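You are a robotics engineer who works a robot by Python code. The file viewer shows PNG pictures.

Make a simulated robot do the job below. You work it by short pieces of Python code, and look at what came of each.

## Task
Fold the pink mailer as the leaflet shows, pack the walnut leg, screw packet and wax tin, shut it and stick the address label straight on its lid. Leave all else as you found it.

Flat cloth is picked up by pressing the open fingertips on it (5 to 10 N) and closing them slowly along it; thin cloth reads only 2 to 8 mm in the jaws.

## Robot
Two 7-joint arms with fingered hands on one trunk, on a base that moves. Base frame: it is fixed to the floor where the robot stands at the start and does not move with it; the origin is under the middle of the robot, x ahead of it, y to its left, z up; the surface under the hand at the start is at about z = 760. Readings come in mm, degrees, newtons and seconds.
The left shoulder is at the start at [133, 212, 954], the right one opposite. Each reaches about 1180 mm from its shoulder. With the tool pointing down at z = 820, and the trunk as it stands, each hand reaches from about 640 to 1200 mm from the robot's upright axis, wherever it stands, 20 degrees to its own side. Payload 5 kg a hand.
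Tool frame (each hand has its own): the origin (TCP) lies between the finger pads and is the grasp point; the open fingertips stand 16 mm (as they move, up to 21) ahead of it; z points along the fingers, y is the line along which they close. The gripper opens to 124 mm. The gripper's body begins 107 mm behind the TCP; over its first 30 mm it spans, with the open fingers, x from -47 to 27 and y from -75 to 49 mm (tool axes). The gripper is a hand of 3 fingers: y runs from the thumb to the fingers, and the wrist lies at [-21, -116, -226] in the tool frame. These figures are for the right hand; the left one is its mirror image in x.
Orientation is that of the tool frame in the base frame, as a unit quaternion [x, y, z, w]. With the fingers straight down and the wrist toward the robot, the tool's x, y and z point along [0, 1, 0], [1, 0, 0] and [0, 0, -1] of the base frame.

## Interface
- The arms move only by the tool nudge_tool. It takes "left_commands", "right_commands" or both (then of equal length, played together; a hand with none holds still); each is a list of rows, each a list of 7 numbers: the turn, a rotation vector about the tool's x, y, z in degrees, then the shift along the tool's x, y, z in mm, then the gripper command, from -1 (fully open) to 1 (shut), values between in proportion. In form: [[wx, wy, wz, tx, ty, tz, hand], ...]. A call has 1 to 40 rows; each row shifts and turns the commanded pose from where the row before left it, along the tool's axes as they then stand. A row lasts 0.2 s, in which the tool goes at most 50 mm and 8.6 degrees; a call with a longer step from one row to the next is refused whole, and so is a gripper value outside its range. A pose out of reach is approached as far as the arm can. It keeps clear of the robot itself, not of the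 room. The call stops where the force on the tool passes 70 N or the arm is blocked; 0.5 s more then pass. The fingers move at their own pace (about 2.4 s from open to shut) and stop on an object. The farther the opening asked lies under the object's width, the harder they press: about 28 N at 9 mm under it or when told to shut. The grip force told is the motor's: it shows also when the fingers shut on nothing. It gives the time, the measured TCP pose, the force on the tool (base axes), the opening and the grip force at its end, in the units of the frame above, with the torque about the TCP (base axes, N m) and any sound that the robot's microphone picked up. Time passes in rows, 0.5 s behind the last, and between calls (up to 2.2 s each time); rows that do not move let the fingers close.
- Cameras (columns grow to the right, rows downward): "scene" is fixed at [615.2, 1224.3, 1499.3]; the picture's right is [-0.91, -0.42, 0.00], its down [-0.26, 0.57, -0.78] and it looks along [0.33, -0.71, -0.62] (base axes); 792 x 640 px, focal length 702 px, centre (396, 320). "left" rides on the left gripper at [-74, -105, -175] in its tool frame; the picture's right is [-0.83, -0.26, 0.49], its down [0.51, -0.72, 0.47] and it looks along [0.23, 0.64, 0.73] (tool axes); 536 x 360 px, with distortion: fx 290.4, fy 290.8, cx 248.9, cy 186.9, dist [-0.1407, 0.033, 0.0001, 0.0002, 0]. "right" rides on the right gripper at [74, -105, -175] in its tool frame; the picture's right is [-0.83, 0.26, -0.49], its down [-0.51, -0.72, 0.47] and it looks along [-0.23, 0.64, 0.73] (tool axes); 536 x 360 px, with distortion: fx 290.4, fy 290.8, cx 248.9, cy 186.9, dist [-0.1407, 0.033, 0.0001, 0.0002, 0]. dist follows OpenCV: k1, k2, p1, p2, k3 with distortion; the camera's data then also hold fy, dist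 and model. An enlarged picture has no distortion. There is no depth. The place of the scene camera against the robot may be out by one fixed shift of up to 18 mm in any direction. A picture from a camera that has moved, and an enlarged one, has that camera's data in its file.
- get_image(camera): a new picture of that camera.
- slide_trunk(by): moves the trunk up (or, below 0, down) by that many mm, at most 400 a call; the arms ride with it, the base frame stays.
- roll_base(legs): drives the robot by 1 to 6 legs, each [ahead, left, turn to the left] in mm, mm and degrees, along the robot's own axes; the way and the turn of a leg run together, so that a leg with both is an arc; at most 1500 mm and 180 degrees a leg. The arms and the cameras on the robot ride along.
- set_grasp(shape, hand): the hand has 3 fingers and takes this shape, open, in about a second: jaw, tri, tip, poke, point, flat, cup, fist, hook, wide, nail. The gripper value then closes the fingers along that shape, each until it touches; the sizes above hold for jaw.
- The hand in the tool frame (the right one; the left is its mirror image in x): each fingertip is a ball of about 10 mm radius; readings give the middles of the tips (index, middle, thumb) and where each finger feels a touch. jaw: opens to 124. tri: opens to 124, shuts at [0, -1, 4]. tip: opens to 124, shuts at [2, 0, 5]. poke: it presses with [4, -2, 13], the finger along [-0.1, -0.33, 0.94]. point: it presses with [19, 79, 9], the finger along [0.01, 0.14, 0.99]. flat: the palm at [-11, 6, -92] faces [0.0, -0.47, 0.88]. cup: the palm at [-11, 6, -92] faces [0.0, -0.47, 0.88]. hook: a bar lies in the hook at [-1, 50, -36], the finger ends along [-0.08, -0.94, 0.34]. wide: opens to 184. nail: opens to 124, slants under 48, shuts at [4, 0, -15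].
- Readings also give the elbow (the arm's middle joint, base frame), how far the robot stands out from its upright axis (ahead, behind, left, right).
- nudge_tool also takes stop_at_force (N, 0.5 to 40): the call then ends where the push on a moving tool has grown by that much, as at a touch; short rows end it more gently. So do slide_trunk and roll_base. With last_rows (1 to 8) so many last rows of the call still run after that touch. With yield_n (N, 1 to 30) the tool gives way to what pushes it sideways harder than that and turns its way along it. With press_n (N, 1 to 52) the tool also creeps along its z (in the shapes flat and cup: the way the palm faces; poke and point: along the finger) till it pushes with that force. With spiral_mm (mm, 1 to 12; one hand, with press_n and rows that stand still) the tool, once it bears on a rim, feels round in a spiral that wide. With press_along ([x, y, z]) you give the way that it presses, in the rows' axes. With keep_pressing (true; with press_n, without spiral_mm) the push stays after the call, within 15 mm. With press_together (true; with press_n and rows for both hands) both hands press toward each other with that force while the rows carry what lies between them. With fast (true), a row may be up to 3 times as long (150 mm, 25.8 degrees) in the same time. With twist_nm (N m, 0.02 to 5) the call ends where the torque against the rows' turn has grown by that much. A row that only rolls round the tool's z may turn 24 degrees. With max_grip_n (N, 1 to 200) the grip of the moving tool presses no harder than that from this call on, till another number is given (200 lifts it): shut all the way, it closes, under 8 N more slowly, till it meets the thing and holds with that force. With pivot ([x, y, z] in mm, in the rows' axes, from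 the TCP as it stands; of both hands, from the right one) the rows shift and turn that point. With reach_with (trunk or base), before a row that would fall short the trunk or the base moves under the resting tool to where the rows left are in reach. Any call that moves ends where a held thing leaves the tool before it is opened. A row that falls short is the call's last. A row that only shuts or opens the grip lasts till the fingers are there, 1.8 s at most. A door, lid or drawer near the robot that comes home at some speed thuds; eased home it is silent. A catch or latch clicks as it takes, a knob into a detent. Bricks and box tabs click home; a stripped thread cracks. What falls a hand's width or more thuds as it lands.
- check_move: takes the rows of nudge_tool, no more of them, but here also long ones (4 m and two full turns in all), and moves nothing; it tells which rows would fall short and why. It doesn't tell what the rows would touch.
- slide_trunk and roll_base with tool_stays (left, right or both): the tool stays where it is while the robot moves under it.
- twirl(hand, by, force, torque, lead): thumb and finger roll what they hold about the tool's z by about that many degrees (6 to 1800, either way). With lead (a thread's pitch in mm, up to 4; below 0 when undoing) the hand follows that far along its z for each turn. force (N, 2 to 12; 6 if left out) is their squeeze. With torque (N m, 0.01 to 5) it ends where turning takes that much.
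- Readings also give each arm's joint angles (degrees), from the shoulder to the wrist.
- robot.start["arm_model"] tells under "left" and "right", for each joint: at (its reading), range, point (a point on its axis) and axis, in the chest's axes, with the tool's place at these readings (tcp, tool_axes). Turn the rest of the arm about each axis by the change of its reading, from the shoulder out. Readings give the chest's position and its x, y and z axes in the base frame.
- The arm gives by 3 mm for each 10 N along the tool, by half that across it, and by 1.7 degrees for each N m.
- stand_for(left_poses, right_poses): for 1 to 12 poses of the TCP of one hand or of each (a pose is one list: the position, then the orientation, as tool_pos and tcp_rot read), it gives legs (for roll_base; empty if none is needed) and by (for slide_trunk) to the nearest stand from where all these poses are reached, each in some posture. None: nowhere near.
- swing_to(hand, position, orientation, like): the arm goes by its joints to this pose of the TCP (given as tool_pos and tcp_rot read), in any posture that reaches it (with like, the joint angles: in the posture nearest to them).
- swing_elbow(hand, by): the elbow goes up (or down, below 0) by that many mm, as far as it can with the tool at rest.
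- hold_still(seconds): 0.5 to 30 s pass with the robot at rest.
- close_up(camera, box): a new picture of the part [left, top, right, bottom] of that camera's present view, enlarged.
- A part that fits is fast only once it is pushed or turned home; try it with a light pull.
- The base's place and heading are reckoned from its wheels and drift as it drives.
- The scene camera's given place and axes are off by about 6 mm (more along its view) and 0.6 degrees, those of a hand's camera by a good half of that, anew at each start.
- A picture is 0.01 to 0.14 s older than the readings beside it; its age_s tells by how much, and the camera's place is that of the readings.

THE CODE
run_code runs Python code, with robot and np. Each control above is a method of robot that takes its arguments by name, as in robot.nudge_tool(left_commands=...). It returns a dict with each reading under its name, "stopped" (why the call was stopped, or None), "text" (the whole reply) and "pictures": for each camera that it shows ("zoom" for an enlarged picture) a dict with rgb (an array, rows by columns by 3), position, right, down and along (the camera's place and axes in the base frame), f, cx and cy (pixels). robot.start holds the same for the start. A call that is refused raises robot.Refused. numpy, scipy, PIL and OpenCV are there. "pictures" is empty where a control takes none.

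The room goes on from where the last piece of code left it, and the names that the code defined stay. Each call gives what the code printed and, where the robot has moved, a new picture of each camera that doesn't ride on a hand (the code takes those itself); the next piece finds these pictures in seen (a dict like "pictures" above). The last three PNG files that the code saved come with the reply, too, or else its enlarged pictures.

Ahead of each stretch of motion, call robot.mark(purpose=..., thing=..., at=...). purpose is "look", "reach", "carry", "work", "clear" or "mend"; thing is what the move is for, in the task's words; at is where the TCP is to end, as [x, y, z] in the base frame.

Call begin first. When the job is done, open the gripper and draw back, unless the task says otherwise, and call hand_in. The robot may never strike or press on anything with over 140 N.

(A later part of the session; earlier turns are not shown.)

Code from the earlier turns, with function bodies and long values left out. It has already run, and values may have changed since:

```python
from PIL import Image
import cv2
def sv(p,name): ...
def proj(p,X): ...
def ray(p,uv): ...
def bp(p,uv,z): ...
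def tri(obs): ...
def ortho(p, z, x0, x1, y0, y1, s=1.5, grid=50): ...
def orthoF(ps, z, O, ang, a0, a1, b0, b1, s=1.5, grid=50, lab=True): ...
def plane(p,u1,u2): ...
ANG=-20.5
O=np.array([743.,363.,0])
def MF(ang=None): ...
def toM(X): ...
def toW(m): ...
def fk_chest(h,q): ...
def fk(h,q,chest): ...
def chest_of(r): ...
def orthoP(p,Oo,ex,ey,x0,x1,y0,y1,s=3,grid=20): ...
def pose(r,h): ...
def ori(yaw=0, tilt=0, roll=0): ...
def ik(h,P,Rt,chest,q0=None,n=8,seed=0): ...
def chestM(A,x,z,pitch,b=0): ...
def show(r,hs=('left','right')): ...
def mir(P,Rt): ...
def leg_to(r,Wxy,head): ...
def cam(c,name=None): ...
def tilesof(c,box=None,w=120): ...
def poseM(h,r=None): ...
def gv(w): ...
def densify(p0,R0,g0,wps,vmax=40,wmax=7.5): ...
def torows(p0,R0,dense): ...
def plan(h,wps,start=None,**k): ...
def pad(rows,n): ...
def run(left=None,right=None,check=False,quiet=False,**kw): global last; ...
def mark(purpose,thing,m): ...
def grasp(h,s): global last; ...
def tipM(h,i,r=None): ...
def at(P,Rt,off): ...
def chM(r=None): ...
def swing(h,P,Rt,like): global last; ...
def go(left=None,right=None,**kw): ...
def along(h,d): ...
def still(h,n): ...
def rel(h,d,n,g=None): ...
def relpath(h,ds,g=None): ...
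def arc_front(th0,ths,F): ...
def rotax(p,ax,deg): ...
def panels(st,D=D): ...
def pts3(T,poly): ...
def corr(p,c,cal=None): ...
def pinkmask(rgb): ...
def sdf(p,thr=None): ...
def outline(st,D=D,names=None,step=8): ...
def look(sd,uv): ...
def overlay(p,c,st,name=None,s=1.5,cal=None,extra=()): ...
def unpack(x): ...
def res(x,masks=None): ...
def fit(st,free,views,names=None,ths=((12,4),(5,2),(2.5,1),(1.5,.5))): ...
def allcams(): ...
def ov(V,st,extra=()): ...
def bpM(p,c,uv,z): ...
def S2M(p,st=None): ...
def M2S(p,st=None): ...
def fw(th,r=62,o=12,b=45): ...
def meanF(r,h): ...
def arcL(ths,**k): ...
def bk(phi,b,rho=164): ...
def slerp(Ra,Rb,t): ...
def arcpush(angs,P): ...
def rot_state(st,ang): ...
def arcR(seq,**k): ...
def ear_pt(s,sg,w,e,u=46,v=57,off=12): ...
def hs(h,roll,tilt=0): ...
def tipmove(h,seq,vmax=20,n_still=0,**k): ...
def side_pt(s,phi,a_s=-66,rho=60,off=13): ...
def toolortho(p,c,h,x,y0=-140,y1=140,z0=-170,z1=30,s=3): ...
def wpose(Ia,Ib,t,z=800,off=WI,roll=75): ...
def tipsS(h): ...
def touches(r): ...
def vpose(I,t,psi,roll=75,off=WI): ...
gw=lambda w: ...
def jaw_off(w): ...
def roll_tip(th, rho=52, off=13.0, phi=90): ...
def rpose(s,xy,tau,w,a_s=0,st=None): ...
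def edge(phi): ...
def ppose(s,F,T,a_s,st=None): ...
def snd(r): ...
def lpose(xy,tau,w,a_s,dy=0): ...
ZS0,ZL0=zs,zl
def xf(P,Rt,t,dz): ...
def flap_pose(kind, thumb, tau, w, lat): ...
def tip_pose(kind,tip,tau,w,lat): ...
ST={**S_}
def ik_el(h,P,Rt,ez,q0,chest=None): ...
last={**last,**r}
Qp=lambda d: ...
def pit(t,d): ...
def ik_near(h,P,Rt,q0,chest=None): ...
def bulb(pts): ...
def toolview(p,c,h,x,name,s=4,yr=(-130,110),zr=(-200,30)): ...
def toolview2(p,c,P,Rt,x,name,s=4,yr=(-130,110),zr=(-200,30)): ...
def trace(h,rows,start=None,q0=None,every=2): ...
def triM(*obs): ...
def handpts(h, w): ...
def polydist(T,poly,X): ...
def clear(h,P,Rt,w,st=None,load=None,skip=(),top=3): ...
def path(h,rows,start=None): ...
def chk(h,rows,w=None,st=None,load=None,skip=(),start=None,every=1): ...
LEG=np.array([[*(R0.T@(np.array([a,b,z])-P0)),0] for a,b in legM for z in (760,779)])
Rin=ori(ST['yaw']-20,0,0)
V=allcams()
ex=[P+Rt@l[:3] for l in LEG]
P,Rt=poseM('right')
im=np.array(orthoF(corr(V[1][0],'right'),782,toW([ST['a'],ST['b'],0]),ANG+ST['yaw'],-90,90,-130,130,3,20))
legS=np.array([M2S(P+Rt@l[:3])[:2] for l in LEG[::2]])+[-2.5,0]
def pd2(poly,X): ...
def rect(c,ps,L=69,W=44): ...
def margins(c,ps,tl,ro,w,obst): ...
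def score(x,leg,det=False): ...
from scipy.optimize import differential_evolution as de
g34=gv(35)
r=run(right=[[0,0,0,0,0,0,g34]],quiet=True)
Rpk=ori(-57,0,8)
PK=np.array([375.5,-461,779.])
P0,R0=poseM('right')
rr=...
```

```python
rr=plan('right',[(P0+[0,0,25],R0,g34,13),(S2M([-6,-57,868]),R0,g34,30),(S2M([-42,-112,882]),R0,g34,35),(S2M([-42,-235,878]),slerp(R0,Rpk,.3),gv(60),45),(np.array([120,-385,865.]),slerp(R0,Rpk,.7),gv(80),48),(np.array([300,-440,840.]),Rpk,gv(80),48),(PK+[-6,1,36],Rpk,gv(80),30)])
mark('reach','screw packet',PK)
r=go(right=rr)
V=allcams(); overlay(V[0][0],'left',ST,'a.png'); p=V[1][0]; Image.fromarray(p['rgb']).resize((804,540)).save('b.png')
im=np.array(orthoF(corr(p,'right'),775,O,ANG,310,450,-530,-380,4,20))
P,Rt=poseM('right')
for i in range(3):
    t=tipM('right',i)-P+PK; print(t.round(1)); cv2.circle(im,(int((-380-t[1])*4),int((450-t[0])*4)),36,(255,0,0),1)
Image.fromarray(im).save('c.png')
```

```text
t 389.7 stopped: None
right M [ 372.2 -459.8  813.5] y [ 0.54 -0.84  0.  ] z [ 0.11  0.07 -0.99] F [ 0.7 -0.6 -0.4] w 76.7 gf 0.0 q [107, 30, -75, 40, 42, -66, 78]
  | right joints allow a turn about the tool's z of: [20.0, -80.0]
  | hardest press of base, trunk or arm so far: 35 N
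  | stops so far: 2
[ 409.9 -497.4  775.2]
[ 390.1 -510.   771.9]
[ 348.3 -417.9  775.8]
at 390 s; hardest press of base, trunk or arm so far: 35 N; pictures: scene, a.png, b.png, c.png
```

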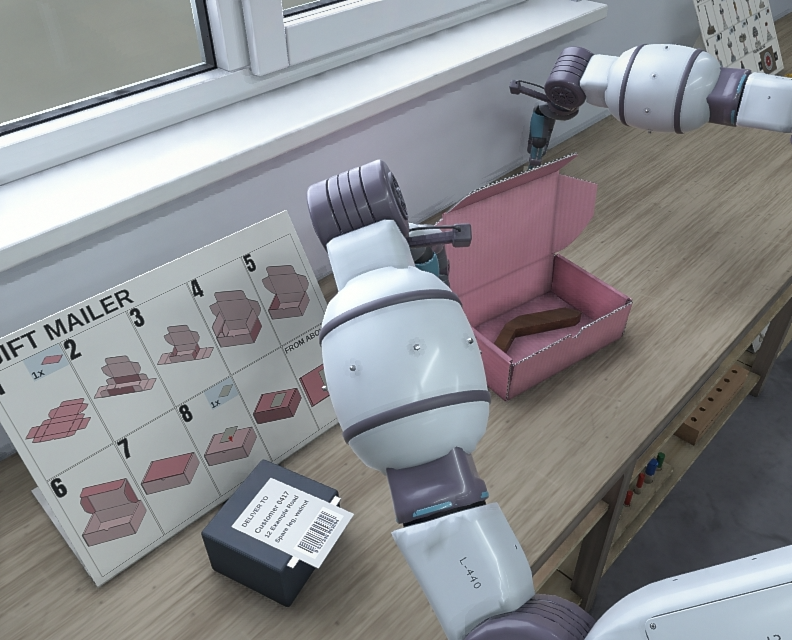

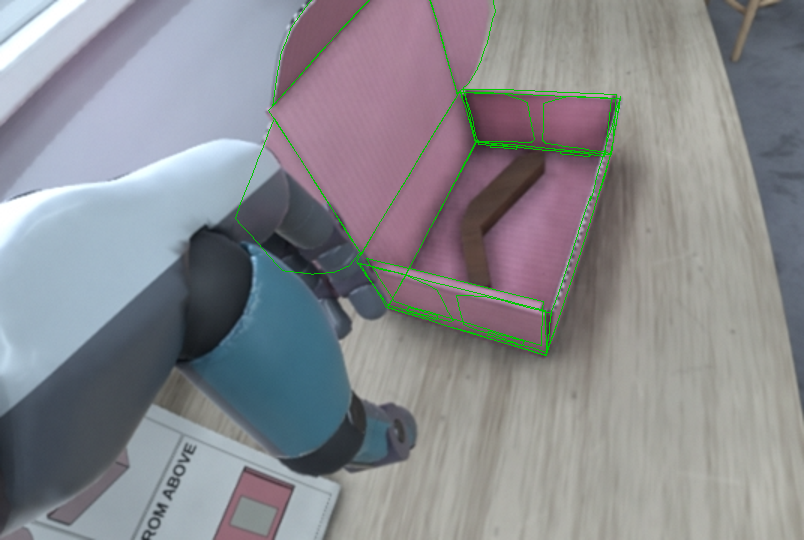

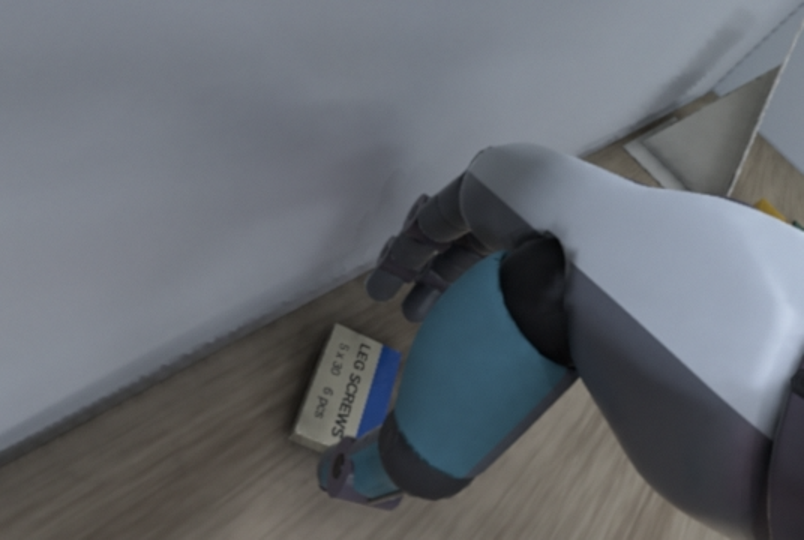

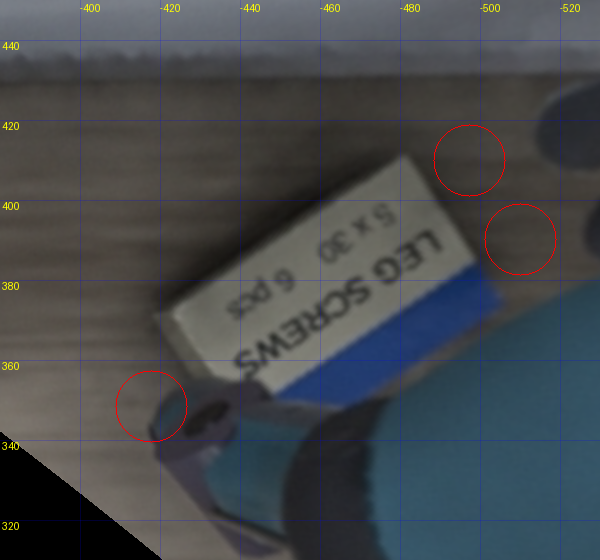

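```python
Rpk=ori(-57,0,5); PK=np.array([374.5,-463,777.5])
rr=plan('right',[(PK+[0,0,10],Rpk,gv(80),14),(PK,Rpk,gv(80),5)])
r=go(right=rr); print(touches(r),[tipM('right',i).round(1) for i in range(3)])
if abs(r['right_ft_force'][2])<4 and not touches(r):
    r=run(right=[[0,0,0,0,0,0,1]]*2,max_grip_n=14); print(touches(r),[tipM('right',i).round(1) for i in range(3)])
p=cam('right','a.png')
```

```text
t 391.6 stopped: None
right M [ 372.5 -462.3  778.8] y [ 0.55 -0.84  0.  ] z [ 0.08  0.05 -1.  ] F [-0.6 -1.  -0.1] w 76.7 gf 0.2 q [106, 27, -75, 34, 42, -64, 75]
  | right joints allow a turn about the tool's z of: [10.0, -70.0]
  | hardest press of base, trunk or arm so far: 35 N
  | stops so far: 2
[] [array([ 407. , -498.5,  774.5]), array([ 387.3, -511.4,  772.2]), array([ 344.9, -419.5,  775.7])]
t 392.9 stopped: None
right M [ 372.7 -461.9  778.9] y [ 0.55 -0.84  0.  ] z [ 0.08  0.05 -1.  ] F [ 0.1 -0.1 -0.1] w 64.4 gf 14.1 q [106, 27, -75, 34, 42, -64, 75]
  | left_mean force: [0.08, -0.07, 0.07]
  | right_mean force: [-0.38, -0.21, 0.13]
  | right_touch: [[8.8, 35.3, 4.6], [-16.1, 34.9, 5.4], [-0.2, -35.1, 4.1]]
  | right joints allow a turn about the tool's z of: [10.0, -70.0]
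  | hardest press of base, trunk or arm so far: 35 N
  | stops so far: 2
['right_touch: [[8.8, 35.3, 4.6], [-16.1, 34.9, 5.4], [-0.2, -35.1, 4.1]]'] [array([ 403.6, -492. ,  775. ]), array([ 383. , -506.1,  772. ]), array([ 349.4, -425.2,  775.9])]
at 393 s; hardest press of base, trunk or arm so far: 35 N; pictures: scene, a.png
```

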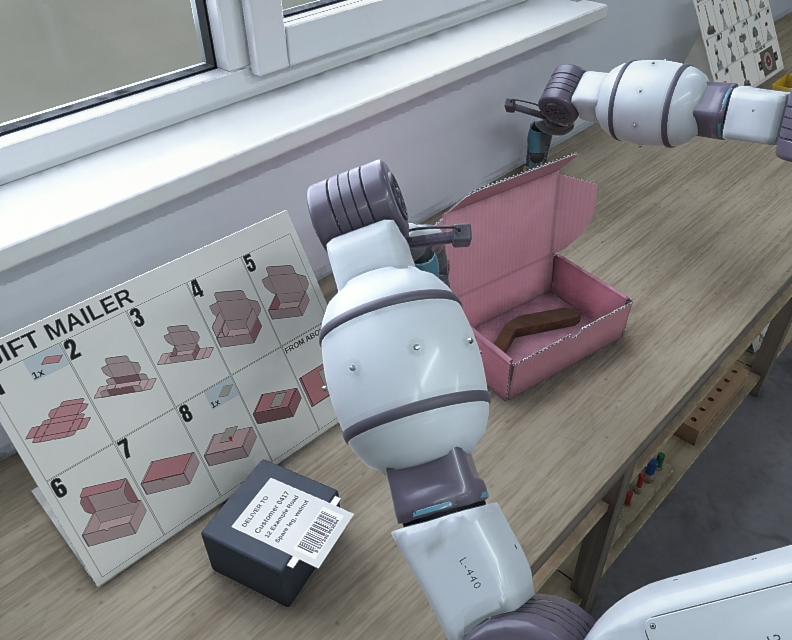

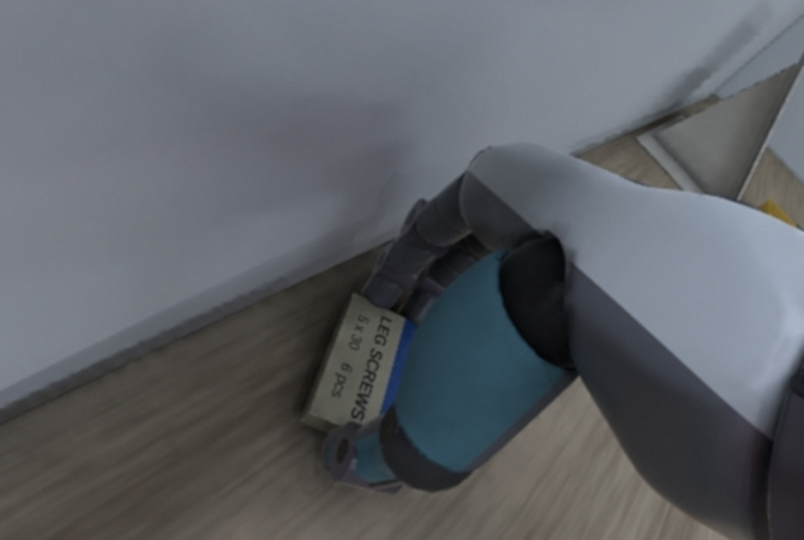

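```python
P0,R0=poseM('right')
pkM=rect(np.array([373.5,-463.]),-57)
PKT=np.array([[*(R0.T@(np.array([a,b,z])-P0)),0] for a,b in pkM for z in (760,776)])
def hh(Pr,Rr,wr,Pl,Rl,wl):
    A,na=handpts('right',wr); B,nb=handpts('left',wl); X=Pr+A[:,:3]@Rr.T; Y=Pl+B[:,:3]@Rl.T
    d=np.linalg.norm(X[:,None]-Y[None],axis=2)-A[:,3][:,None]-B[:,3][None]; i,j=np.unravel_index(np.argmin(d),d.shape); return round(d[i,j]),na[i],nb[j]
Rin=ori(ST['yaw']-68,0,5); Rhi=ori(ST['yaw']-62,0,14)
rr=plan('right',[(P0+[-3,0,14],R0,1,8),(P0+[-40,15,50],R0,1,25),(np.array([130,-390,865.]),R0,1,48),(S2M([-45,-245,880]),slerp(R0,Rhi,.6),1,48),(S2M([-52,-110,882]),Rhi,1,45),(S2M([-46,5,878]),Rhi,1,40),(S2M([-38,38,852]),slerp(Rhi,Rin,.5),1,22),(S2M([-35,43,815]),Rin,1,20)])
chk('right',rr,w=65,load=PKT)
print([hh(P,Rt,65,*poseM('left'),50) for P,Rt,_ in path('right',rr)[-6:]])
print(clear('right',S2M([-35,43,782]),Rin,72,load=PKT,top=6))
print(robot.check_move(right_commands=rr)['text'])
```

```text
0 [ 399. -387.  786.] [(16, 'roomwall', 'index1'), (229, 'dR', 'wrist'), (233, 'lid', 'wrist')] bulb 273 
1 [ 397. -387.  793.] [(18, 'roomwall', 'index1'), (229, 'dR', 'wrist'), (232, 'lid', 'wrist')] bulb 278 
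2 [ 384. -384.  805.] [(30, 'roomwall', 'index1'), (220, 'dR', 'wrist'), (223, 'lid', 'wrist')] bulb 285 
3 [ 371. -382.  817.] [(42, 'roomwall', 'index1'), (211, 'dR', 'wrist'), (214, 'lid', 'wrist')] bulb 292 
4 [ 358. -379.  829.] [(55, 'roomwall', 'index1'), (203, 'dR', 'wrist'), (206, 'lid', 'wrist')] bulb 300 
5 [ 316. -375.  836.] [(95, 'roomwall', 'index1'), (175, 'dR', 'wrist'), (183, 'lid', 'wrist')] bulb 303 
6 [ 274. -371.  843.] [(136, 'roomwall', 'index1'), (150, 'dR', 'wrist'), (164, 'lid', 'wrist')] bulb 308 
7 [ 232. -367.  851.] [(132, 'dR', 'wrist'), (153, 'lid', 'wrist'), (153, 't', 'wrist')] bulb 312 
8 [ 191. -363.  858.] [(122, 'dR', 'wrist'), (131, 'lid', 'cam'), (134, 't', 'cam')] bulb 318 
9 [ 149. -359.  865.] [(103, 'dR', 'cam'), (116, 'lid', 'cam'), (118, 't', 'cam')] bulb 323 
10 [ 110. -336.  868.] [(78, 'dR', 'cam'), (89, 't', 'cam'), (95, 'lid', 'cam')] bulb 323 
11 [  71. -314.  871.] [(68, 'dR', 'cam'), (68, 't', 'cam'), (89, 'lid', 'cam')] bulb 322 
12 [  32. -291.  874.] [(62, 't', 'cam'), (77, 'dR', 'cam'), (98, 'lid', 'cam')] bulb 320 
13 [  -6. -268.  877.] [(73, 't', 'cam'), (86, 'dR', 'load'), (102, 'oR', 'thumbtip')] bulb 317 
14 [ -45. -245.  880.] [(81, 'oR', 'load'), (84, 'efR', 'load'), (85, 'f', 'thumbtip')] bulb 326 
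15 [ -47. -211.  880.] [(50, 'oR', 'load'), (53, 'efR', 'load'), (56, 'f', 'thumbtip')] bulb 336 
16 [ -49. -177.  881.] [(26, 'oR', 'load'), (30, 'efR', 'load'), (30, 'iR', 'load')] bulb 345 
17 [ -50. -144.  882.] [(18, 'oR', 'load'), (20, 'f', 'load'), (20, 'iR', 'load')] bulb 351 
18 [ -52. -110.  882.] [(19, 'iR', 'load'), (19, 'oR', 'load'), (20, 'f', 'load')] bulb 357 
19 [-50. -72. 881.] [(18, 'iR', 'load'), (19, 'f', 'load'), (21, 'oR', 'load')] bulb 358 
20 [-48. -33. 879.] [(18, 'f', 'load'), (39, 'iR', 'middletip'), (45, 'oR', 'middletip')] bulb 358 
21 [-46.   5. 878.] [(17, 'f', 'load'), (70, 'iR', 'middle2'), (72, 'iL', 'thumbtip')] bulb 357 
22 [-42.  22. 865.] [(10, 'f', 'load'), (51, 'iL', 'thumbtip'), (57, 'efL', 'thumbtip')] bulb 348 
23 [-38.  38. 852.] [(12, 'f', 'load'), (30, 'iL', 'thumbtip'), (36, 'oL', 'thumbtip')] bulb 339 
24 [-37.  41. 834.] [(12, 'f', 'load'), (19, 'iL', 'thumb2'), (25, 'efL', 'thumb2')] bulb 325 
25 [-35.  43. 815.] [(10, 'iL', 'thumb2'), (13, 'f', 'load'), (16, 'efL', 'thumb2')] bulb 311 
[(112, 'cam', 'palm'), (79, 'cam', 'palm'), (53, 'cam', 'palm'), (28, 'cam', 'palm'), (18, 'cam', 'index1'), (4, 'cam', 'index1')]
[(-1, 'base', 'load'), (8, 'iL', 'thumb2'), (10, 'f', 'thumb2'), (13, 'efL', 'thumb2'), (14, 'oL', 'thumb2'), (25, 'slot-1L', 'thumbtip')]
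every row is in reach
right fingertips at the last pose, as now bent (base frame): [[780.0, 347.0, 813.0], [755.0, 350.0, 811.0], [784.0, 433.0, 814.0]]
at 393 s; hardest press of base, trunk or arm so far: 35 N; pictures: scene
```

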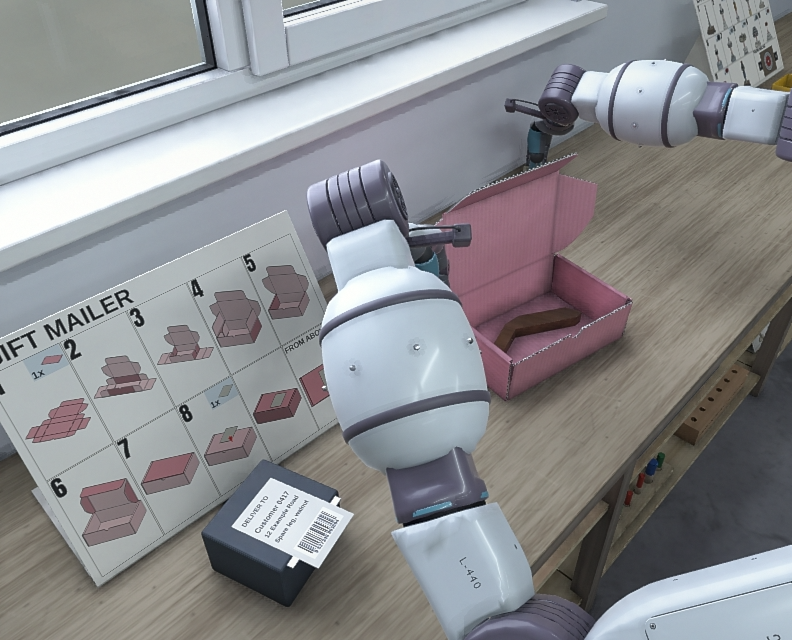

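```python
def Rflap(h,tl=40,ro=62): return ori(ST['yaw'],tl,ro if h=='right' else -ro)
Rc=Rflap('left'); PW=np.array([120,245,938.])
ll=plan('left',[(PW,Rc,gv(80),20)],wmax=6)
print(len(ll),len(rr)); q=trace('left',ll,every=3)
print([hh(P,Rt,65,PW,Rc,80) for P,Rt,_ in path('right',rr)[-6:]], hh(S2M([-35,43,782]),Rin,72,PW,Rc,80))
for tip in ([102,205,912],[102,170,912],[70,165,912],[45,148,908]):
    P=at(S2M(tip),Rc,(16,49.5,5)); q,e,pts=ik_near('left',P,Rc,q); print(P.round(),q.round(),round(e,1),bulb(pts),clear('left',P,Rc,80))
print(clear('left',PW,Rc,80))
```

```text
16 26
0 [ 64. 218. 935.] [ 74.  39. -20.  99.  79. -89. -14.] 0.0 el [-318.  498.  918.] (array([-120.,  436., 1028.]), 268)
3 [ 75. 223. 935.] [ 66.  39. -12. 101.  80. -80.  -6.] 0.0 el [-353.  499.  886.] (array([-150.,  456.,  994.]), 234)
6 [ 86. 229. 936.] [ 59.  37.  -5. 103.  78. -71.   2.] 0.0 el [-389.  489.  849.] (array([-183.,  461.,  957.]), 197)
9 [ 98. 234. 937.] [ 52.  33.   1. 106.  73. -61.  12.] 0.0 el [-423.  463.  811.] (array([-215.,  451.,  917.]), 159)
12 [109. 240. 937.] [ 46.  26.   6. 109.  64. -54.  23.] 0.0 el [-452.  418.  772.] (array([-243.,  421.,  878.]), 129)
15 [120. 245. 938.] [ 43.  17.  10. 112.  52. -48.  35.] 0.0 el [-470.  346.  735.] (array([-263.,  371.,  843.]), 110)
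[(177, 'wrist', 'cam'), (139, 'wrist', 'cam'), (115, 'wrist', 'cam'), (92, 'wrist', 'cam'), (83, 'wrist', 'cam'), (69, 'cam', 'thumbtip')] (49, 'cam', 'thumbtip')
[139. 149. 913.] [ 44.   8.   4. 112.  41. -46.  36.] 0.0 (array([-247.,  282.,  822.]), 84) [(7, 'dL', 'indextip'), (48, 'oL', 'thumbtip'), (51, 'iL', 'thumbtip')]
[133. 115. 913.] [ 43.   4.   3. 113.  37. -46.  37.] 0.0 (array([-252.,  249.,  820.]), 86) [(-6, 'dL', 'index2'), (34, 'lid', 'indextip'), (46, 'iL', 'thumbtip')]
[100. 115. 913.] [ 40.   4.   3. 118.  37. -47.  37.] 0.0 (array([-282.,  250.,  817.]), 108) [(6, 'dL', 'middletip'), (31, 'lid', 'indextip'), (47, 'iL', 'thumbtip')]
[ 73. 103. 909.] [ 37.   3.   3. 121.  35. -47.  38.] 0.0 (array([-309.,  238.,  812.]), 130) [(31, 'dL', 'middletip'), (37, 'lid', 'indextip'), (49, 'iL', 'thumb2')]
[(94, 'dL', 'indextip'), (125, 'oL', 'thumbtip'), (130, 'efL', 'thumbtip')]
at 393 s; hardest press of base, trunk or arm so far: 35 N; pictures: none, as the robot has not moved
```

```python
def Rflap(h,hd=45,ro=62): return ori(ST['yaw']-hd,0,ro) if h=='right' else ori(ST['yaw']+hd,0,-ro)
for hd,ro in ((45,62),(40,55),(40,62)):
    Rc=Rflap('left',hd,ro); PW=np.array([120,250,935.])
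    ll=plan('left',[(PW,Rc,gv(80),20)],wmax=6)
    print(len(ll),len(rr)); q=trace('left',ll,every=30)
    print(hh(S2M([-35,43,782]),Rin,72,PW,Rc,80))
    for tip in ([102,205,912],[102,170,912],[70,165,912],[45,148,908]):
        P=at(S2M(tip),Rc,(16,49.5,5)); q,e,pts=ik_near('left',P,Rc,q); print(P.round(),q.round(),round(e,1),bulb(pts),clear('left',P,Rc,80))
```

```text
17 26
0 [ 64. 218. 935.] [ 74.  39. -21.  99.  79. -90. -13.] 0.0 el [-316.  498.  920.] (array([-119.,  435., 1029.]), 269)
16 [120. 250. 935.] [ 47.  19.   6. 117.  34. -65.  63.] 0.0 el [-444.  366.  750.] (array([-250.,  367.,  881.]), 135)
(42, 'cam', 'thumbtip')
[146. 143. 928.] [ 50.  11.  -2. 116.  21. -65.  67.] 0.0 (array([-221.,  272.,  873.]), 117) [(15, 'dL', 'indextip'), (43, 'lid', 'thumbtip'), (76, 'oL', 'thumbtip')]
[140. 108. 928.] [ 50.   8.  -4. 117.  17. -66.  69.] 0.0 (array([-224.,  241.,  870.]), 116) [(0, 'dL', 'middletip'), (40, 'lid', 'thumbtip'), (70, 't', 'indextip')]
[107. 109. 928.] [ 46.   8.  -4. 121.  17. -67.  69.] 0.0 (array([-253.,  243.,  867.]), 124) [(-2, 'dL', 'indextip'), (32, 'lid', 'indextip'), (65, 't', 'indextip')]
[ 80.  97. 924.] [ 43.   7.  -5. 125.  15. -68.  70.] 0.0 (array([-278.,  233.,  861.]), 133) [(23, 'dL', 'indextip'), (31, 'lid', 'indextip'), (60, 'oL', 'middletip')]
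16 26
0 [ 64. 218. 935.] [ 74.  39. -21.  99.  79. -90. -13.] 0.0 el [-315.  498.  920.] (array([-119.,  434., 1030.]), 270)
15 [120. 250. 935.] [ 50.  25.   3. 115.  38. -69.  62.] 0.0 el [-427.  411.  777.] (array([-233.,  393.,  908.]), 154)
(45, 'cam', 'thumbtip')
[145. 145. 928.] [ 54.  17.  -6. 114.  26. -70.  66.] 0.0 (array([-202.,  302.,  897.]), 138) [(15, 'dL', 'indextip'), (49, 'lid', 'thumbtip'), (75, 'oL', 'thumbtip')]
[138. 110. 928.] [ 54.  15.  -8. 116.  22. -71.  68.] 0.0 (array([-204.,  273.,  895.]), 136) [(1, 'dL', 'middletip'), (38, 'lid', 'indextip'), (70, 't', 'indextip')]
[106. 111. 928.] [ 50.  15.  -8. 120.  22. -72.  69.] 0.0 (array([-231.,  276.,  891.]), 137) [(-3, 'dL', 'indextip'), (29, 'lid', 'indextip'), (65, 't', 'indextip')]
[ 78.  99. 924.] [ 48.  15.  -8. 124.  20. -73.  70.] 0.0 (array([-255.,  267.,  884.]), 140) [(22, 'dL', 'indextip'), (29, 'lid', 'indextip'), (60, 'oL', 'middletip')]
17 26
0 [ 64. 218. 935.] [ 74.  39. -21.  99.  79. -90. -13.] 0.0 el [-315.  498.  920.] (array([-118.,  435., 1030.]), 270)
16 [120. 250. 935.] [ 47.  23.   6. 114.  41. -64.  60.] 0.0 el [-442.  391.  761.] (array([-244.,  389.,  886.]), 137)
(45, 'cam', 'thumbtip')
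[144. 146. 928.] [ 50.  14.  -2. 114.  29. -64.  64.] 0.0 (array([-216.,  298.,  876.]), 119) [(14, 'dL', 'indextip'), (51, 'lid', 'thumbtip'), (76, 'oL', 'thumbtip')]
[137. 112. 928.] [ 50.  12.  -4. 115.  25. -65.  66.] 0.0 (array([-219.,  268.,  874.]), 117) [(1, 'dL', 'middletip'), (39, 'lid', 'indextip'), (69, 't', 'indextip')]
[105. 113. 928.] [ 47.  12.  -4. 120.  25. -66.  67.] 0.0 (array([-247.,  270.,  870.]), 124) [(-1, 'dL', 'indextip'), (31, 'lid', 'indextip'), (65, 't', 'indextip')]
[ 77. 100. 924.] [ 44.  11.  -4. 124.  23. -67.  68.] 0.0 (array([-272.,  260.,  864.]), 132) [(24, 'dL', 'indextip'), (31, 'lid', 'indextip'), (60, 'oL', 'middletip')]
at 393 s; hardest press of base, trunk or arm so far: 35 N; pictures: none, as the robot has not moved
```

```python
Rc=Rflap('left',43,60); PW=np.array([122,250,935.])
ll=plan('left',[(PW,Rc,gv(80),20)],wmax=6)
mark('carry','screw packet',S2M([-35,43,782]))
r=go(left=ll,right=rr); print(touches(r),toM(last['left_elbow']),toM(last['right_elbow']),M2S(poseM('right')[0]).round(1))
V=allcams()
P,Rt=poseM('right'); ex=[P+Rt@l[:3] for l in PKT]
overlay(V[1][0],'right',ST,'b.png',extra=ex)
im=np.array(orthoF(corr(V[1][0],'right'),782,toW([ST['a'],ST['b'],0]),ANG+ST['yaw'],-90,90,-130,130,3,20)); Image.fromarray(im).save('a.png')
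```

```text
t 398.6 stopped: None
left M [122.1 251.6 935.5] y [ 0.84  0.54 -0.01] z [ 0.47 -0.73 -0.5 ] F [-0.  -0.4 -0.1] w 79.0 gf 0.0 q [48, 24, 4, 116, 36, -65, 65]
right M [ 24.1  39.2 819.6] y [ 0.2  -0.98 -0.  ] z [ 0.08  0.02 -1.  ] F [ 0.3  0.  -0.3] w 64.1 gf 13.6 q [123, 10, -108, 94, 75, -106, 164]
  | right_touch: [[7.4, 34.7, 4.6], [-15.9, 34.5, 4.9], [1.4, -35.1, 4.6]]
  | left joints allow a turn about the tool's z of: [220.0, -110.0]
  | right joints allow a turn about the tool's z of: [10.0, -140.0]
  | hardest press of base, trunk or arm so far: 35 N
  | stops so far: 2
['right_touch: [[7.4, 34.7, 4.6], [-15.9, 34.5, 4.9], [1.4, -35.1, 4.6]]'] [-441.26444476  399.24953324  763.8       ] [-115.86881186 -273.1778696  1175.5       ] [-32.3  44.2 819.6]
at 399 s; hardest press of base, trunk or arm so far: 35 N; pictures: scene, b.png, a.png
```

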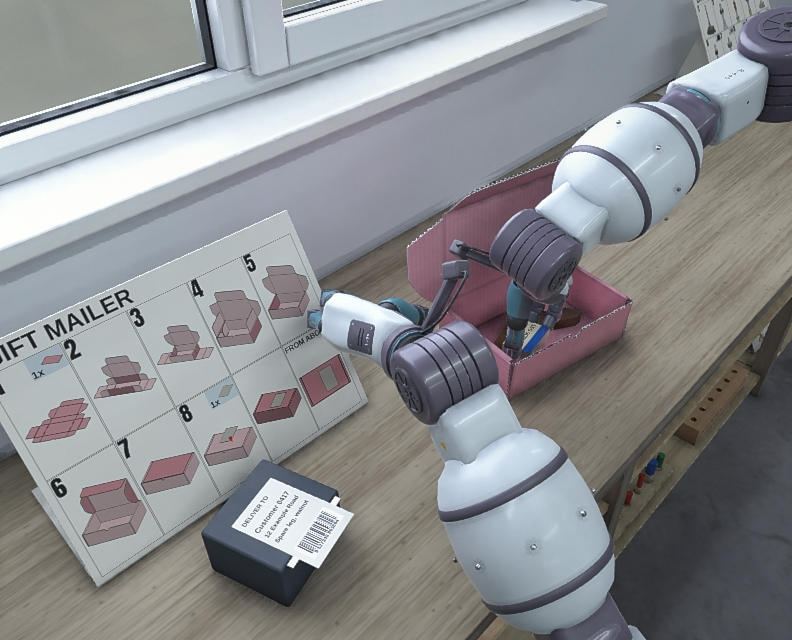

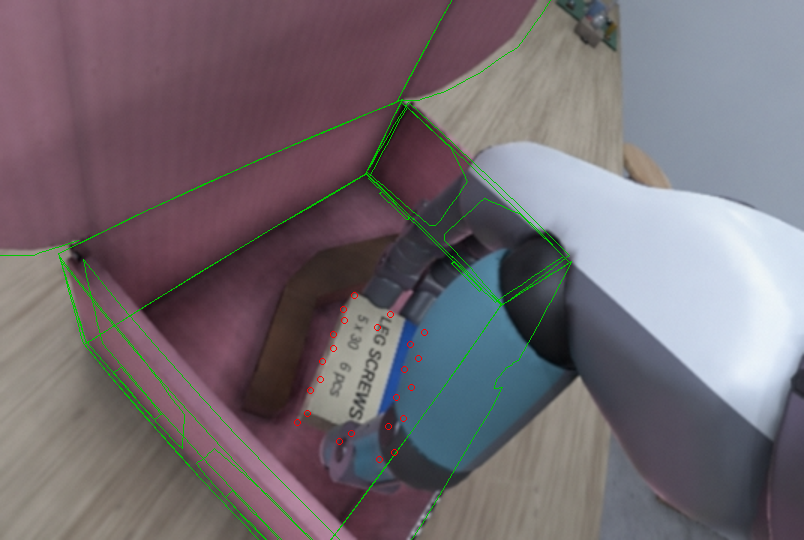

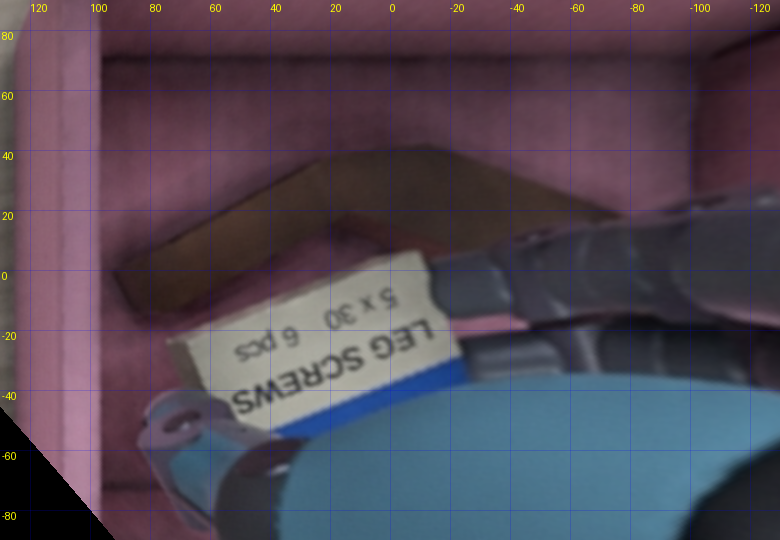

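```python
rr=plan('right',[(S2M([-34,43,792]),Rin,1,14),(S2M([-34,43,781.5]),Rin,1,5)])
r=go(right=rr); print(touches(r),M2S(poseM('right')[0]).round(1))
p=cam('right','a.png')
```

```text
t 399.9 stopped: None
right M [ 22.3  35.7 781. ] y [ 0.2  -0.98  0.01] z [ 0.09  0.01 -1.  ] F [ 0.5 -1.   3.2] w 63.5 gf 13.0 q [121, 10, -110, 93, 73, -105, 165]
  | right_touch: [[8.5, 34.3, 5.1], [-15.4, 34.7, 5.6], [-0.1, -34.2, 3.9]]
  | right joints allow a turn about the tool's z of: [10.0, -150.0]
  | hardest press of base, trunk or arm so far: 35 N
  | stops so far: 2
['right_touch: [[8.5, 34.3, 5.1], [-15.4, 34.7, 5.6], [-0.1, -34.2, 3.9]]'] [-33.4  40.3 781. ]
at 400 s; hardest press of base, trunk or arm so far: 35 N; pictures: scene, a.png
```

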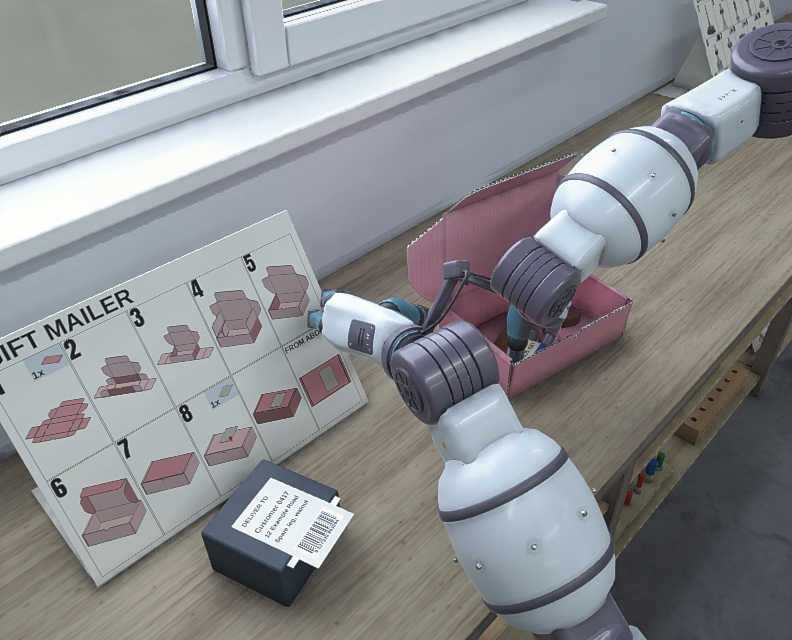

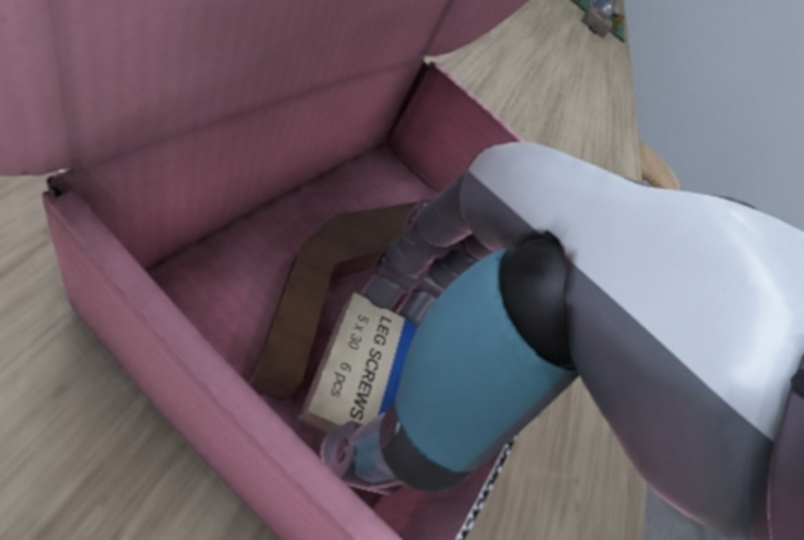

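```python
g72=gv(73)
mark('clear','screw packet',S2M([-45,10,878]))
r=run(right=[[0,0,0,0,0,0,g72]],quiet=True); print(r['right_gripper_width'],r['stopped'])
P0,R0=poseM('right'); Rtin=ori(25,0,0); TIN=np.array([280,-254,778.])
Rm1=ori(-50,0,8); Rm2=ori(-20,0,3)
rr=plan('right',[(P0+[0,0,25],R0,g72,13),(S2M([-36,25,860]),slerp(R0,Rhi,.6),g72,30),(S2M([-46,-35,882]),ori(-66,0,13),g72,35),(S2M([-52,-150,884]),Rm1,gv(66),45),(S2M([-30,-275,878]),Rm2,gv(66),45),(np.array([140,-345,860.]),ori(8),gv(66),45),(np.array([245,-290,835.]),Rtin,gv(66),40),(TIN+[-3,-3,38],Rtin,gv(66),25)],wmax=8.3)
chk('right',rr)
print(robot.check_move(right_commands=rr)['text'])
```

```text
72.3 None
0 [-36.  42. 794.] [(8, 'iL', 'thumb2'), (10, 'f', 'thumb2'), (13, 'base', 'middletip')] bulb 325 
1 [-36.  42. 806.] [(8, 'iL', 'thumb2'), (11, 'f', 'thumb2'), (13, 'efL', 'thumb2')] bulb 335 
2 [-36.  34. 833.] [(14, 'f', 'thumbtip'), (22, 'iL', 'thumb2'), (28, 'oL', 'thumb2')] bulb 358 
3 [-36.  25. 860.] [(23, 'f', 'thumbtip'), (42, 'iL', 'thumbtip'), (49, 'efL', 'thumbtip')] bulb 380 
4 [-41.  -5. 871.] [(25, 'f', 'thumbtip'), (57, 'iR', 'middletip'), (62, 'oR', 'middle2')] bulb 391 
5 [-46. -35. 882.] [(32, 'f', 'thumbtip'), (38, 'iR', 'middletip'), (43, 'oR', 'middletip')] bulb 402 
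6 [-48. -73. 883.] [(23, 'iR', 'middletip'), (24, 'oR', 'middletip'), (28, 'efR', 'middletip')] bulb 407 
7 [ -50. -112.  883.] [(30, 'oR', 'indextip'), (31, 'f', 'thumbtip'), (32, 'iR', 'indextip')] bulb 411 
8 [ -52. -150.  884.] [(30, 'iR', 'thumbtip'), (30, 'oR', 'thumbtip'), (31, 'f', 'thumbtip')] bulb 414 
9 [ -46. -181.  882.] [(40, 'oR', 'thumbtip'), (42, 'f', 'thumbtip'), (44, 'efR', 'thumbtip')] bulb 415 
10 [ -41. -212.  881.] [(58, 'dR', 'index2'), (68, 'oR', 'thumbtip'), (70, 'f', 'thumbtip')] bulb 414 
11 [ -35. -244.  880.] [(77, 'dR', 'index2'), (101, 'oR', 'thumbtip'), (103, 'efR', 'thumbtip')] bulb 412 
12 [ -30. -275.  878.] [(98, 'dR', 'index2'), (136, 'oR', 'thumbtip'), (138, 'efR', 'thumbtip')] bulb 410 
13 [   6. -283.  874.] [(92, 'dR', 'palm'), (143, 'oR', 'indextip'), (145, 'ekR', 'indextip')] bulb 407 
14 [  42. -290.  871.] [(97, 'dR', 'palm'), (140, 't', 'cam'), (146, 'oR', 'indextip')] bulb 406 
15 [  78. -298.  867.] [(107, 'dR', 'palm'), (135, 't', 'cam'), (152, 'lid', 'palm')] bulb 406 
16 [ 114. -306.  864.] [(102, 'dR', 'cam'), (135, 't', 'cam'), (152, 'lid', 'cam')] bulb 405 
17 [ 150. -313.  860.] [(104, 'dR', 'cam'), (142, 't', 'cam'), (152, 'lid', 'cam')] bulb 405 
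18 [ 174. -295.  854.] [(91, 'dR', 'cam'), (131, 't', 'cam'), (136, 'lid', 'cam')] bulb 401 
19 [ 197. -277.  848.] [(82, 'dR', 'cam'), (122, 'lid', 'cam'), (122, 't', 'cam')] bulb 395 
20 [ 221. -258.  841.] [(79, 'dR', 'cam'), (111, 'lid', 'cam'), (114, 't', 'cam')] bulb 385 
21 [ 244. -240.  835.] [(81, 'dR', 'cam'), (104, 'lid', 'cam'), (107, 't', 'cam')] bulb 373 
22 [ 257. -221.  826.] [(74, 'dR', 'cam'), (88, 'lid', 'cam'), (91, 't', 'cam')] bulb 365 
23 [ 269. -202.  816.] [(69, 'dR', 'cam'), (76, 'lid', 'cam'), (79, 't', 'cam')] bulb 356 
every row is in reach
right fingertips at the last pose, as now bent (base frame): [[958.0, 36.0, 808.0], [961.0, 13.0, 808.0], [866.0, 20.0, 809.0]]
at 401 s; hardest press of base, trunk or arm so far: 35 N; pictures: scene
```

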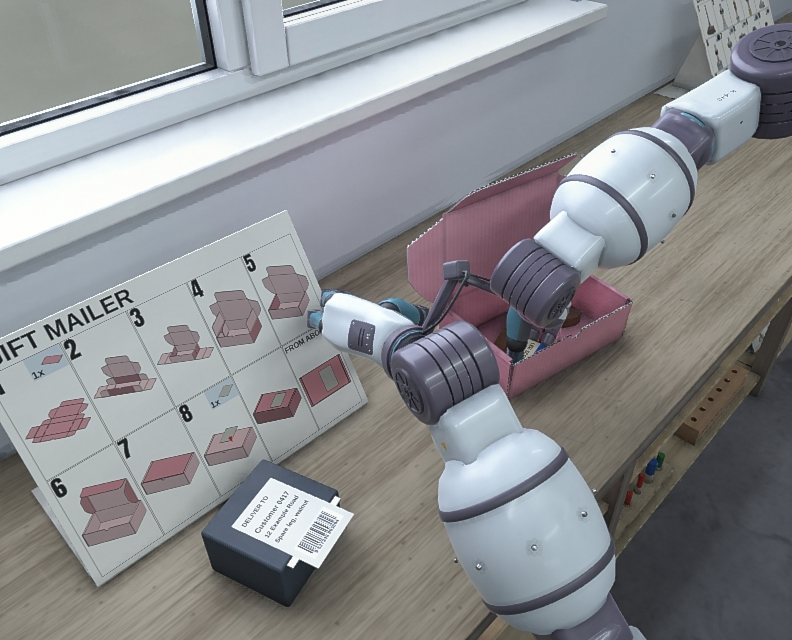

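```python
rr=plan('right',[(P0+[0,0,25],R0,g72,13),(S2M([-36,25,860]),slerp(R0,Rhi,.6),g72,30),(S2M([-46,-35,882]),ori(-66,0,13),g72,35),(S2M([-50,-150,884]),Rm1,gv(66),45),(S2M([-10,-250,876]),Rm2,gv(66),45),(np.array([140,-305,858.]),ori(8),gv(66),45),(np.array([240,-278,835.]),Rtin,gv(66),40),(TIN+[-3,-2,38],Rtin,gv(66),25)],wmax=8.3)
print(min(clear('right',P,Rt,66)[0] for P,Rt,_ in path('right',rr)[7:]))
mark('reach','wax tin',TIN)
r=go(right=rr); print(toM(last['right_elbow']))
V=allcams(); overlay(V[0][0],'left',ST,'a.png'); p=V[1][0]; Image.fromarray(p['rgb']).resize((804,540)).save('b.png')
im=np.array(orthoF(corr(p,'right'),778,O,ANG,210,350,-330,-180,4,20))
P,Rt=poseM('right')
for i in range(3):
    t=tipM('right',i)-P+TIN; print(t.round(1)); cv2.circle(im,(int((-180-t[1])*4),int((350-t[0])*4)),36,(255,0,0),1)
im2=np.array(orthoF(corr(ZS0,'scene'),778,O,ANG,210,350,-330,-180,4,20))
Image.fromarray(np.hstack([im,im2])).save('c.png')
```

```text
(30, 'iR', 'thumbtip')
t 406.7 stopped: None
right M [ 278.1 -257.5  810.9] y [0.91 0.42 0.  ] z [ 0.    0.01 -1.  ] F [-0.4  0.3 -0.1] w 65.7 gf 0.1 q [126, 39, -116, 70, 98, -32, 6]
  | right joints allow a turn about the tool's z of: [140.0, -60.0]
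  | hardest press of base, trunk or arm so far: 35 N
  | stops so far: 2
[-200.42739452 -496.74919177 1188.        ]
[ 314.3 -228.7  773.2]
[ 325.7 -249.1  773.1]
[ 240.7 -272.5  773.6]
at 407 s; hardest press of base, trunk or arm so far: 35 N; pictures: scene, a.png, b.png, c.png
```

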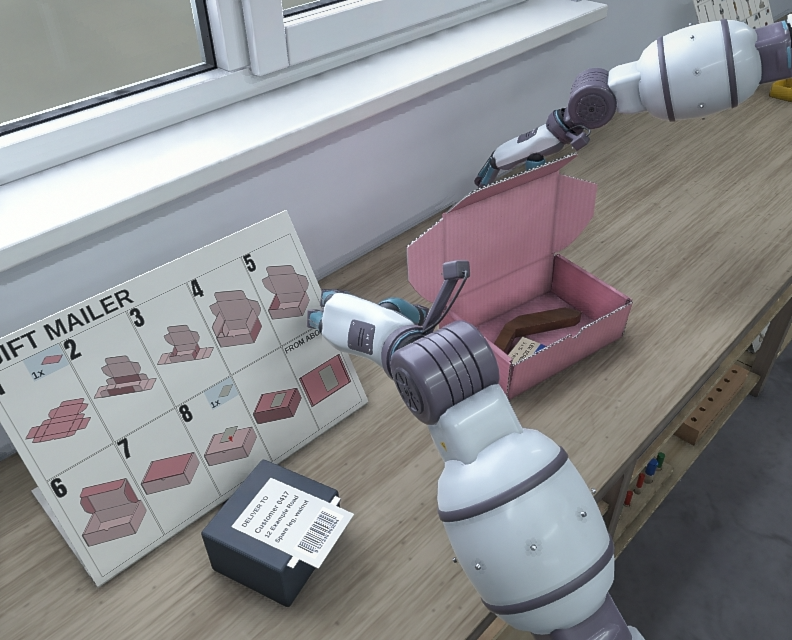

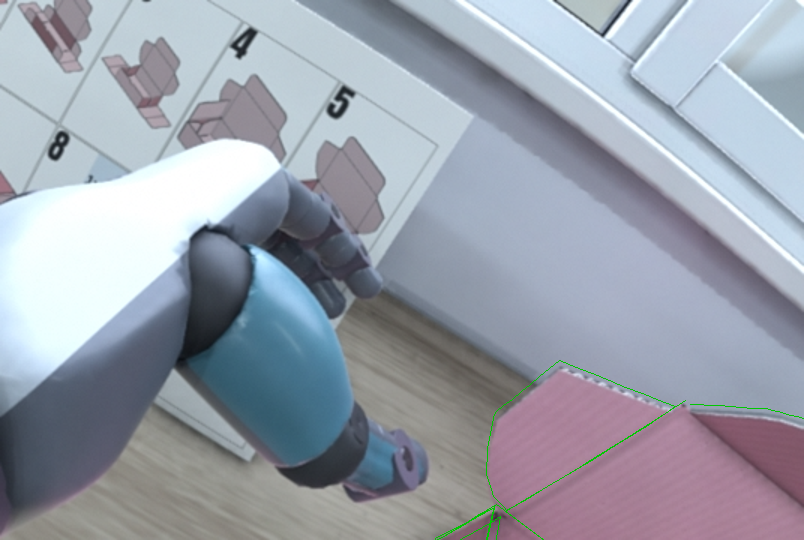

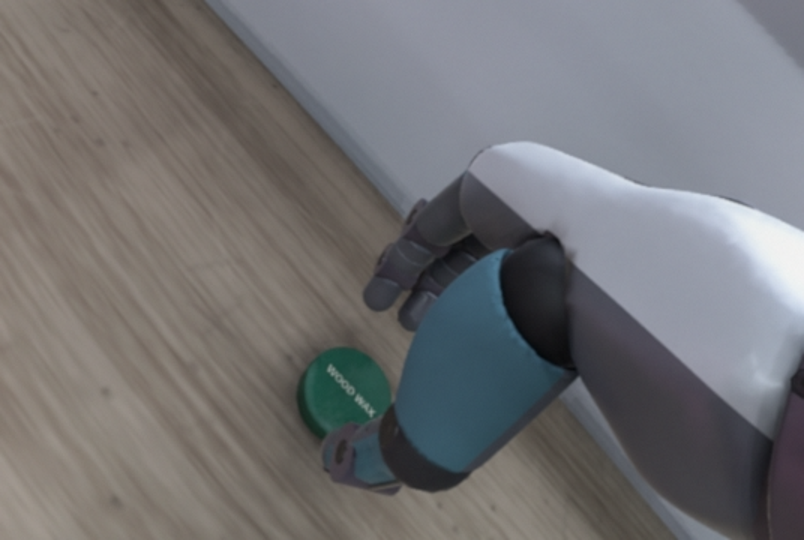

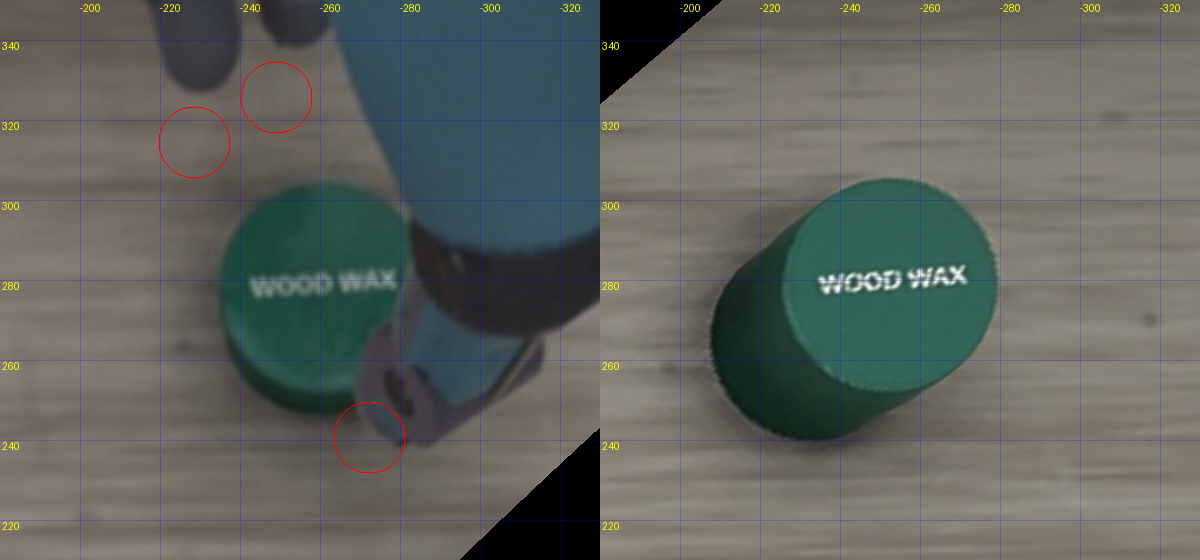

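```python
TIN=np.array([280.7,-258.7,776.])
rr=plan('right',[(TIN+[0,0,10],Rtin,gv(66),14),(TIN,Rtin,gv(66),5)])
r=go(right=rr); print(touches(r),[tipM('right',i).round(1) for i in range(3)])
if abs(r['right_ft_force'][2])<4:
    r=run(right=[[0,0,0,0,0,0,1]]*2,max_grip_n=18); print(touches(r),[tipM('right',i).round(1) for i in range(3)])
p=cam('right','a.png')
```

```text
t 408.6 stopped: None
right M [ 278.7 -259.4  776.9] y [0.91 0.42 0.  ] z [ 0. -0. -1.] F [-0.5  0.6  1.1] w 65.7 gf 0.1 q [123, 38, -117, 68, 98, -30, 6]
  | right joints allow a turn about the tool's z of: [0.0, -60.0]
  | hardest press of base, trunk or arm so far: 35 N
  | stops so far: 2
[] [array([ 313.1, -234.3,  771.8]), array([ 324.4, -254.8,  772. ]), array([ 239.4, -277.8,  772.6])]
t 410.1 stopped: None
right M [ 278.7 -259.3  776.6] y [0.91 0.42 0.  ] z [ 0. -0. -1.] F [-0.7  1.   0.4] w 46.0 gf 18.0 q [123, 38, -117, 68, 98, -30, 6]
  | left_mean force: [-0.14, -0.01, -0.04]
  | right_mean force: [0.1, 0.2, 0.11]
  | right_touch: [[5.8, 25.1, 5.5], [-12.3, 24.9, 5.2], [-0.9, -26.6, 4.6]]
  | right joints allow a turn about the tool's z of: [0.0, -60.0]
  | hardest press of base, trunk or arm so far: 35 N
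  | stops so far: 2
['right_touch: [[5.8, 25.1, 5.5], [-12.3, 24.9, 5.2], [-0.9, -26.6, 4.6]]'] [array([ 302.6, -238.1,  772.5]), array([ 314.1, -261.3,  772.9]), array([ 248.4, -273.1,  773.6])]
at 410 s; hardest press of base, trunk or arm so far: 35 N; pictures: scene, a.png
```

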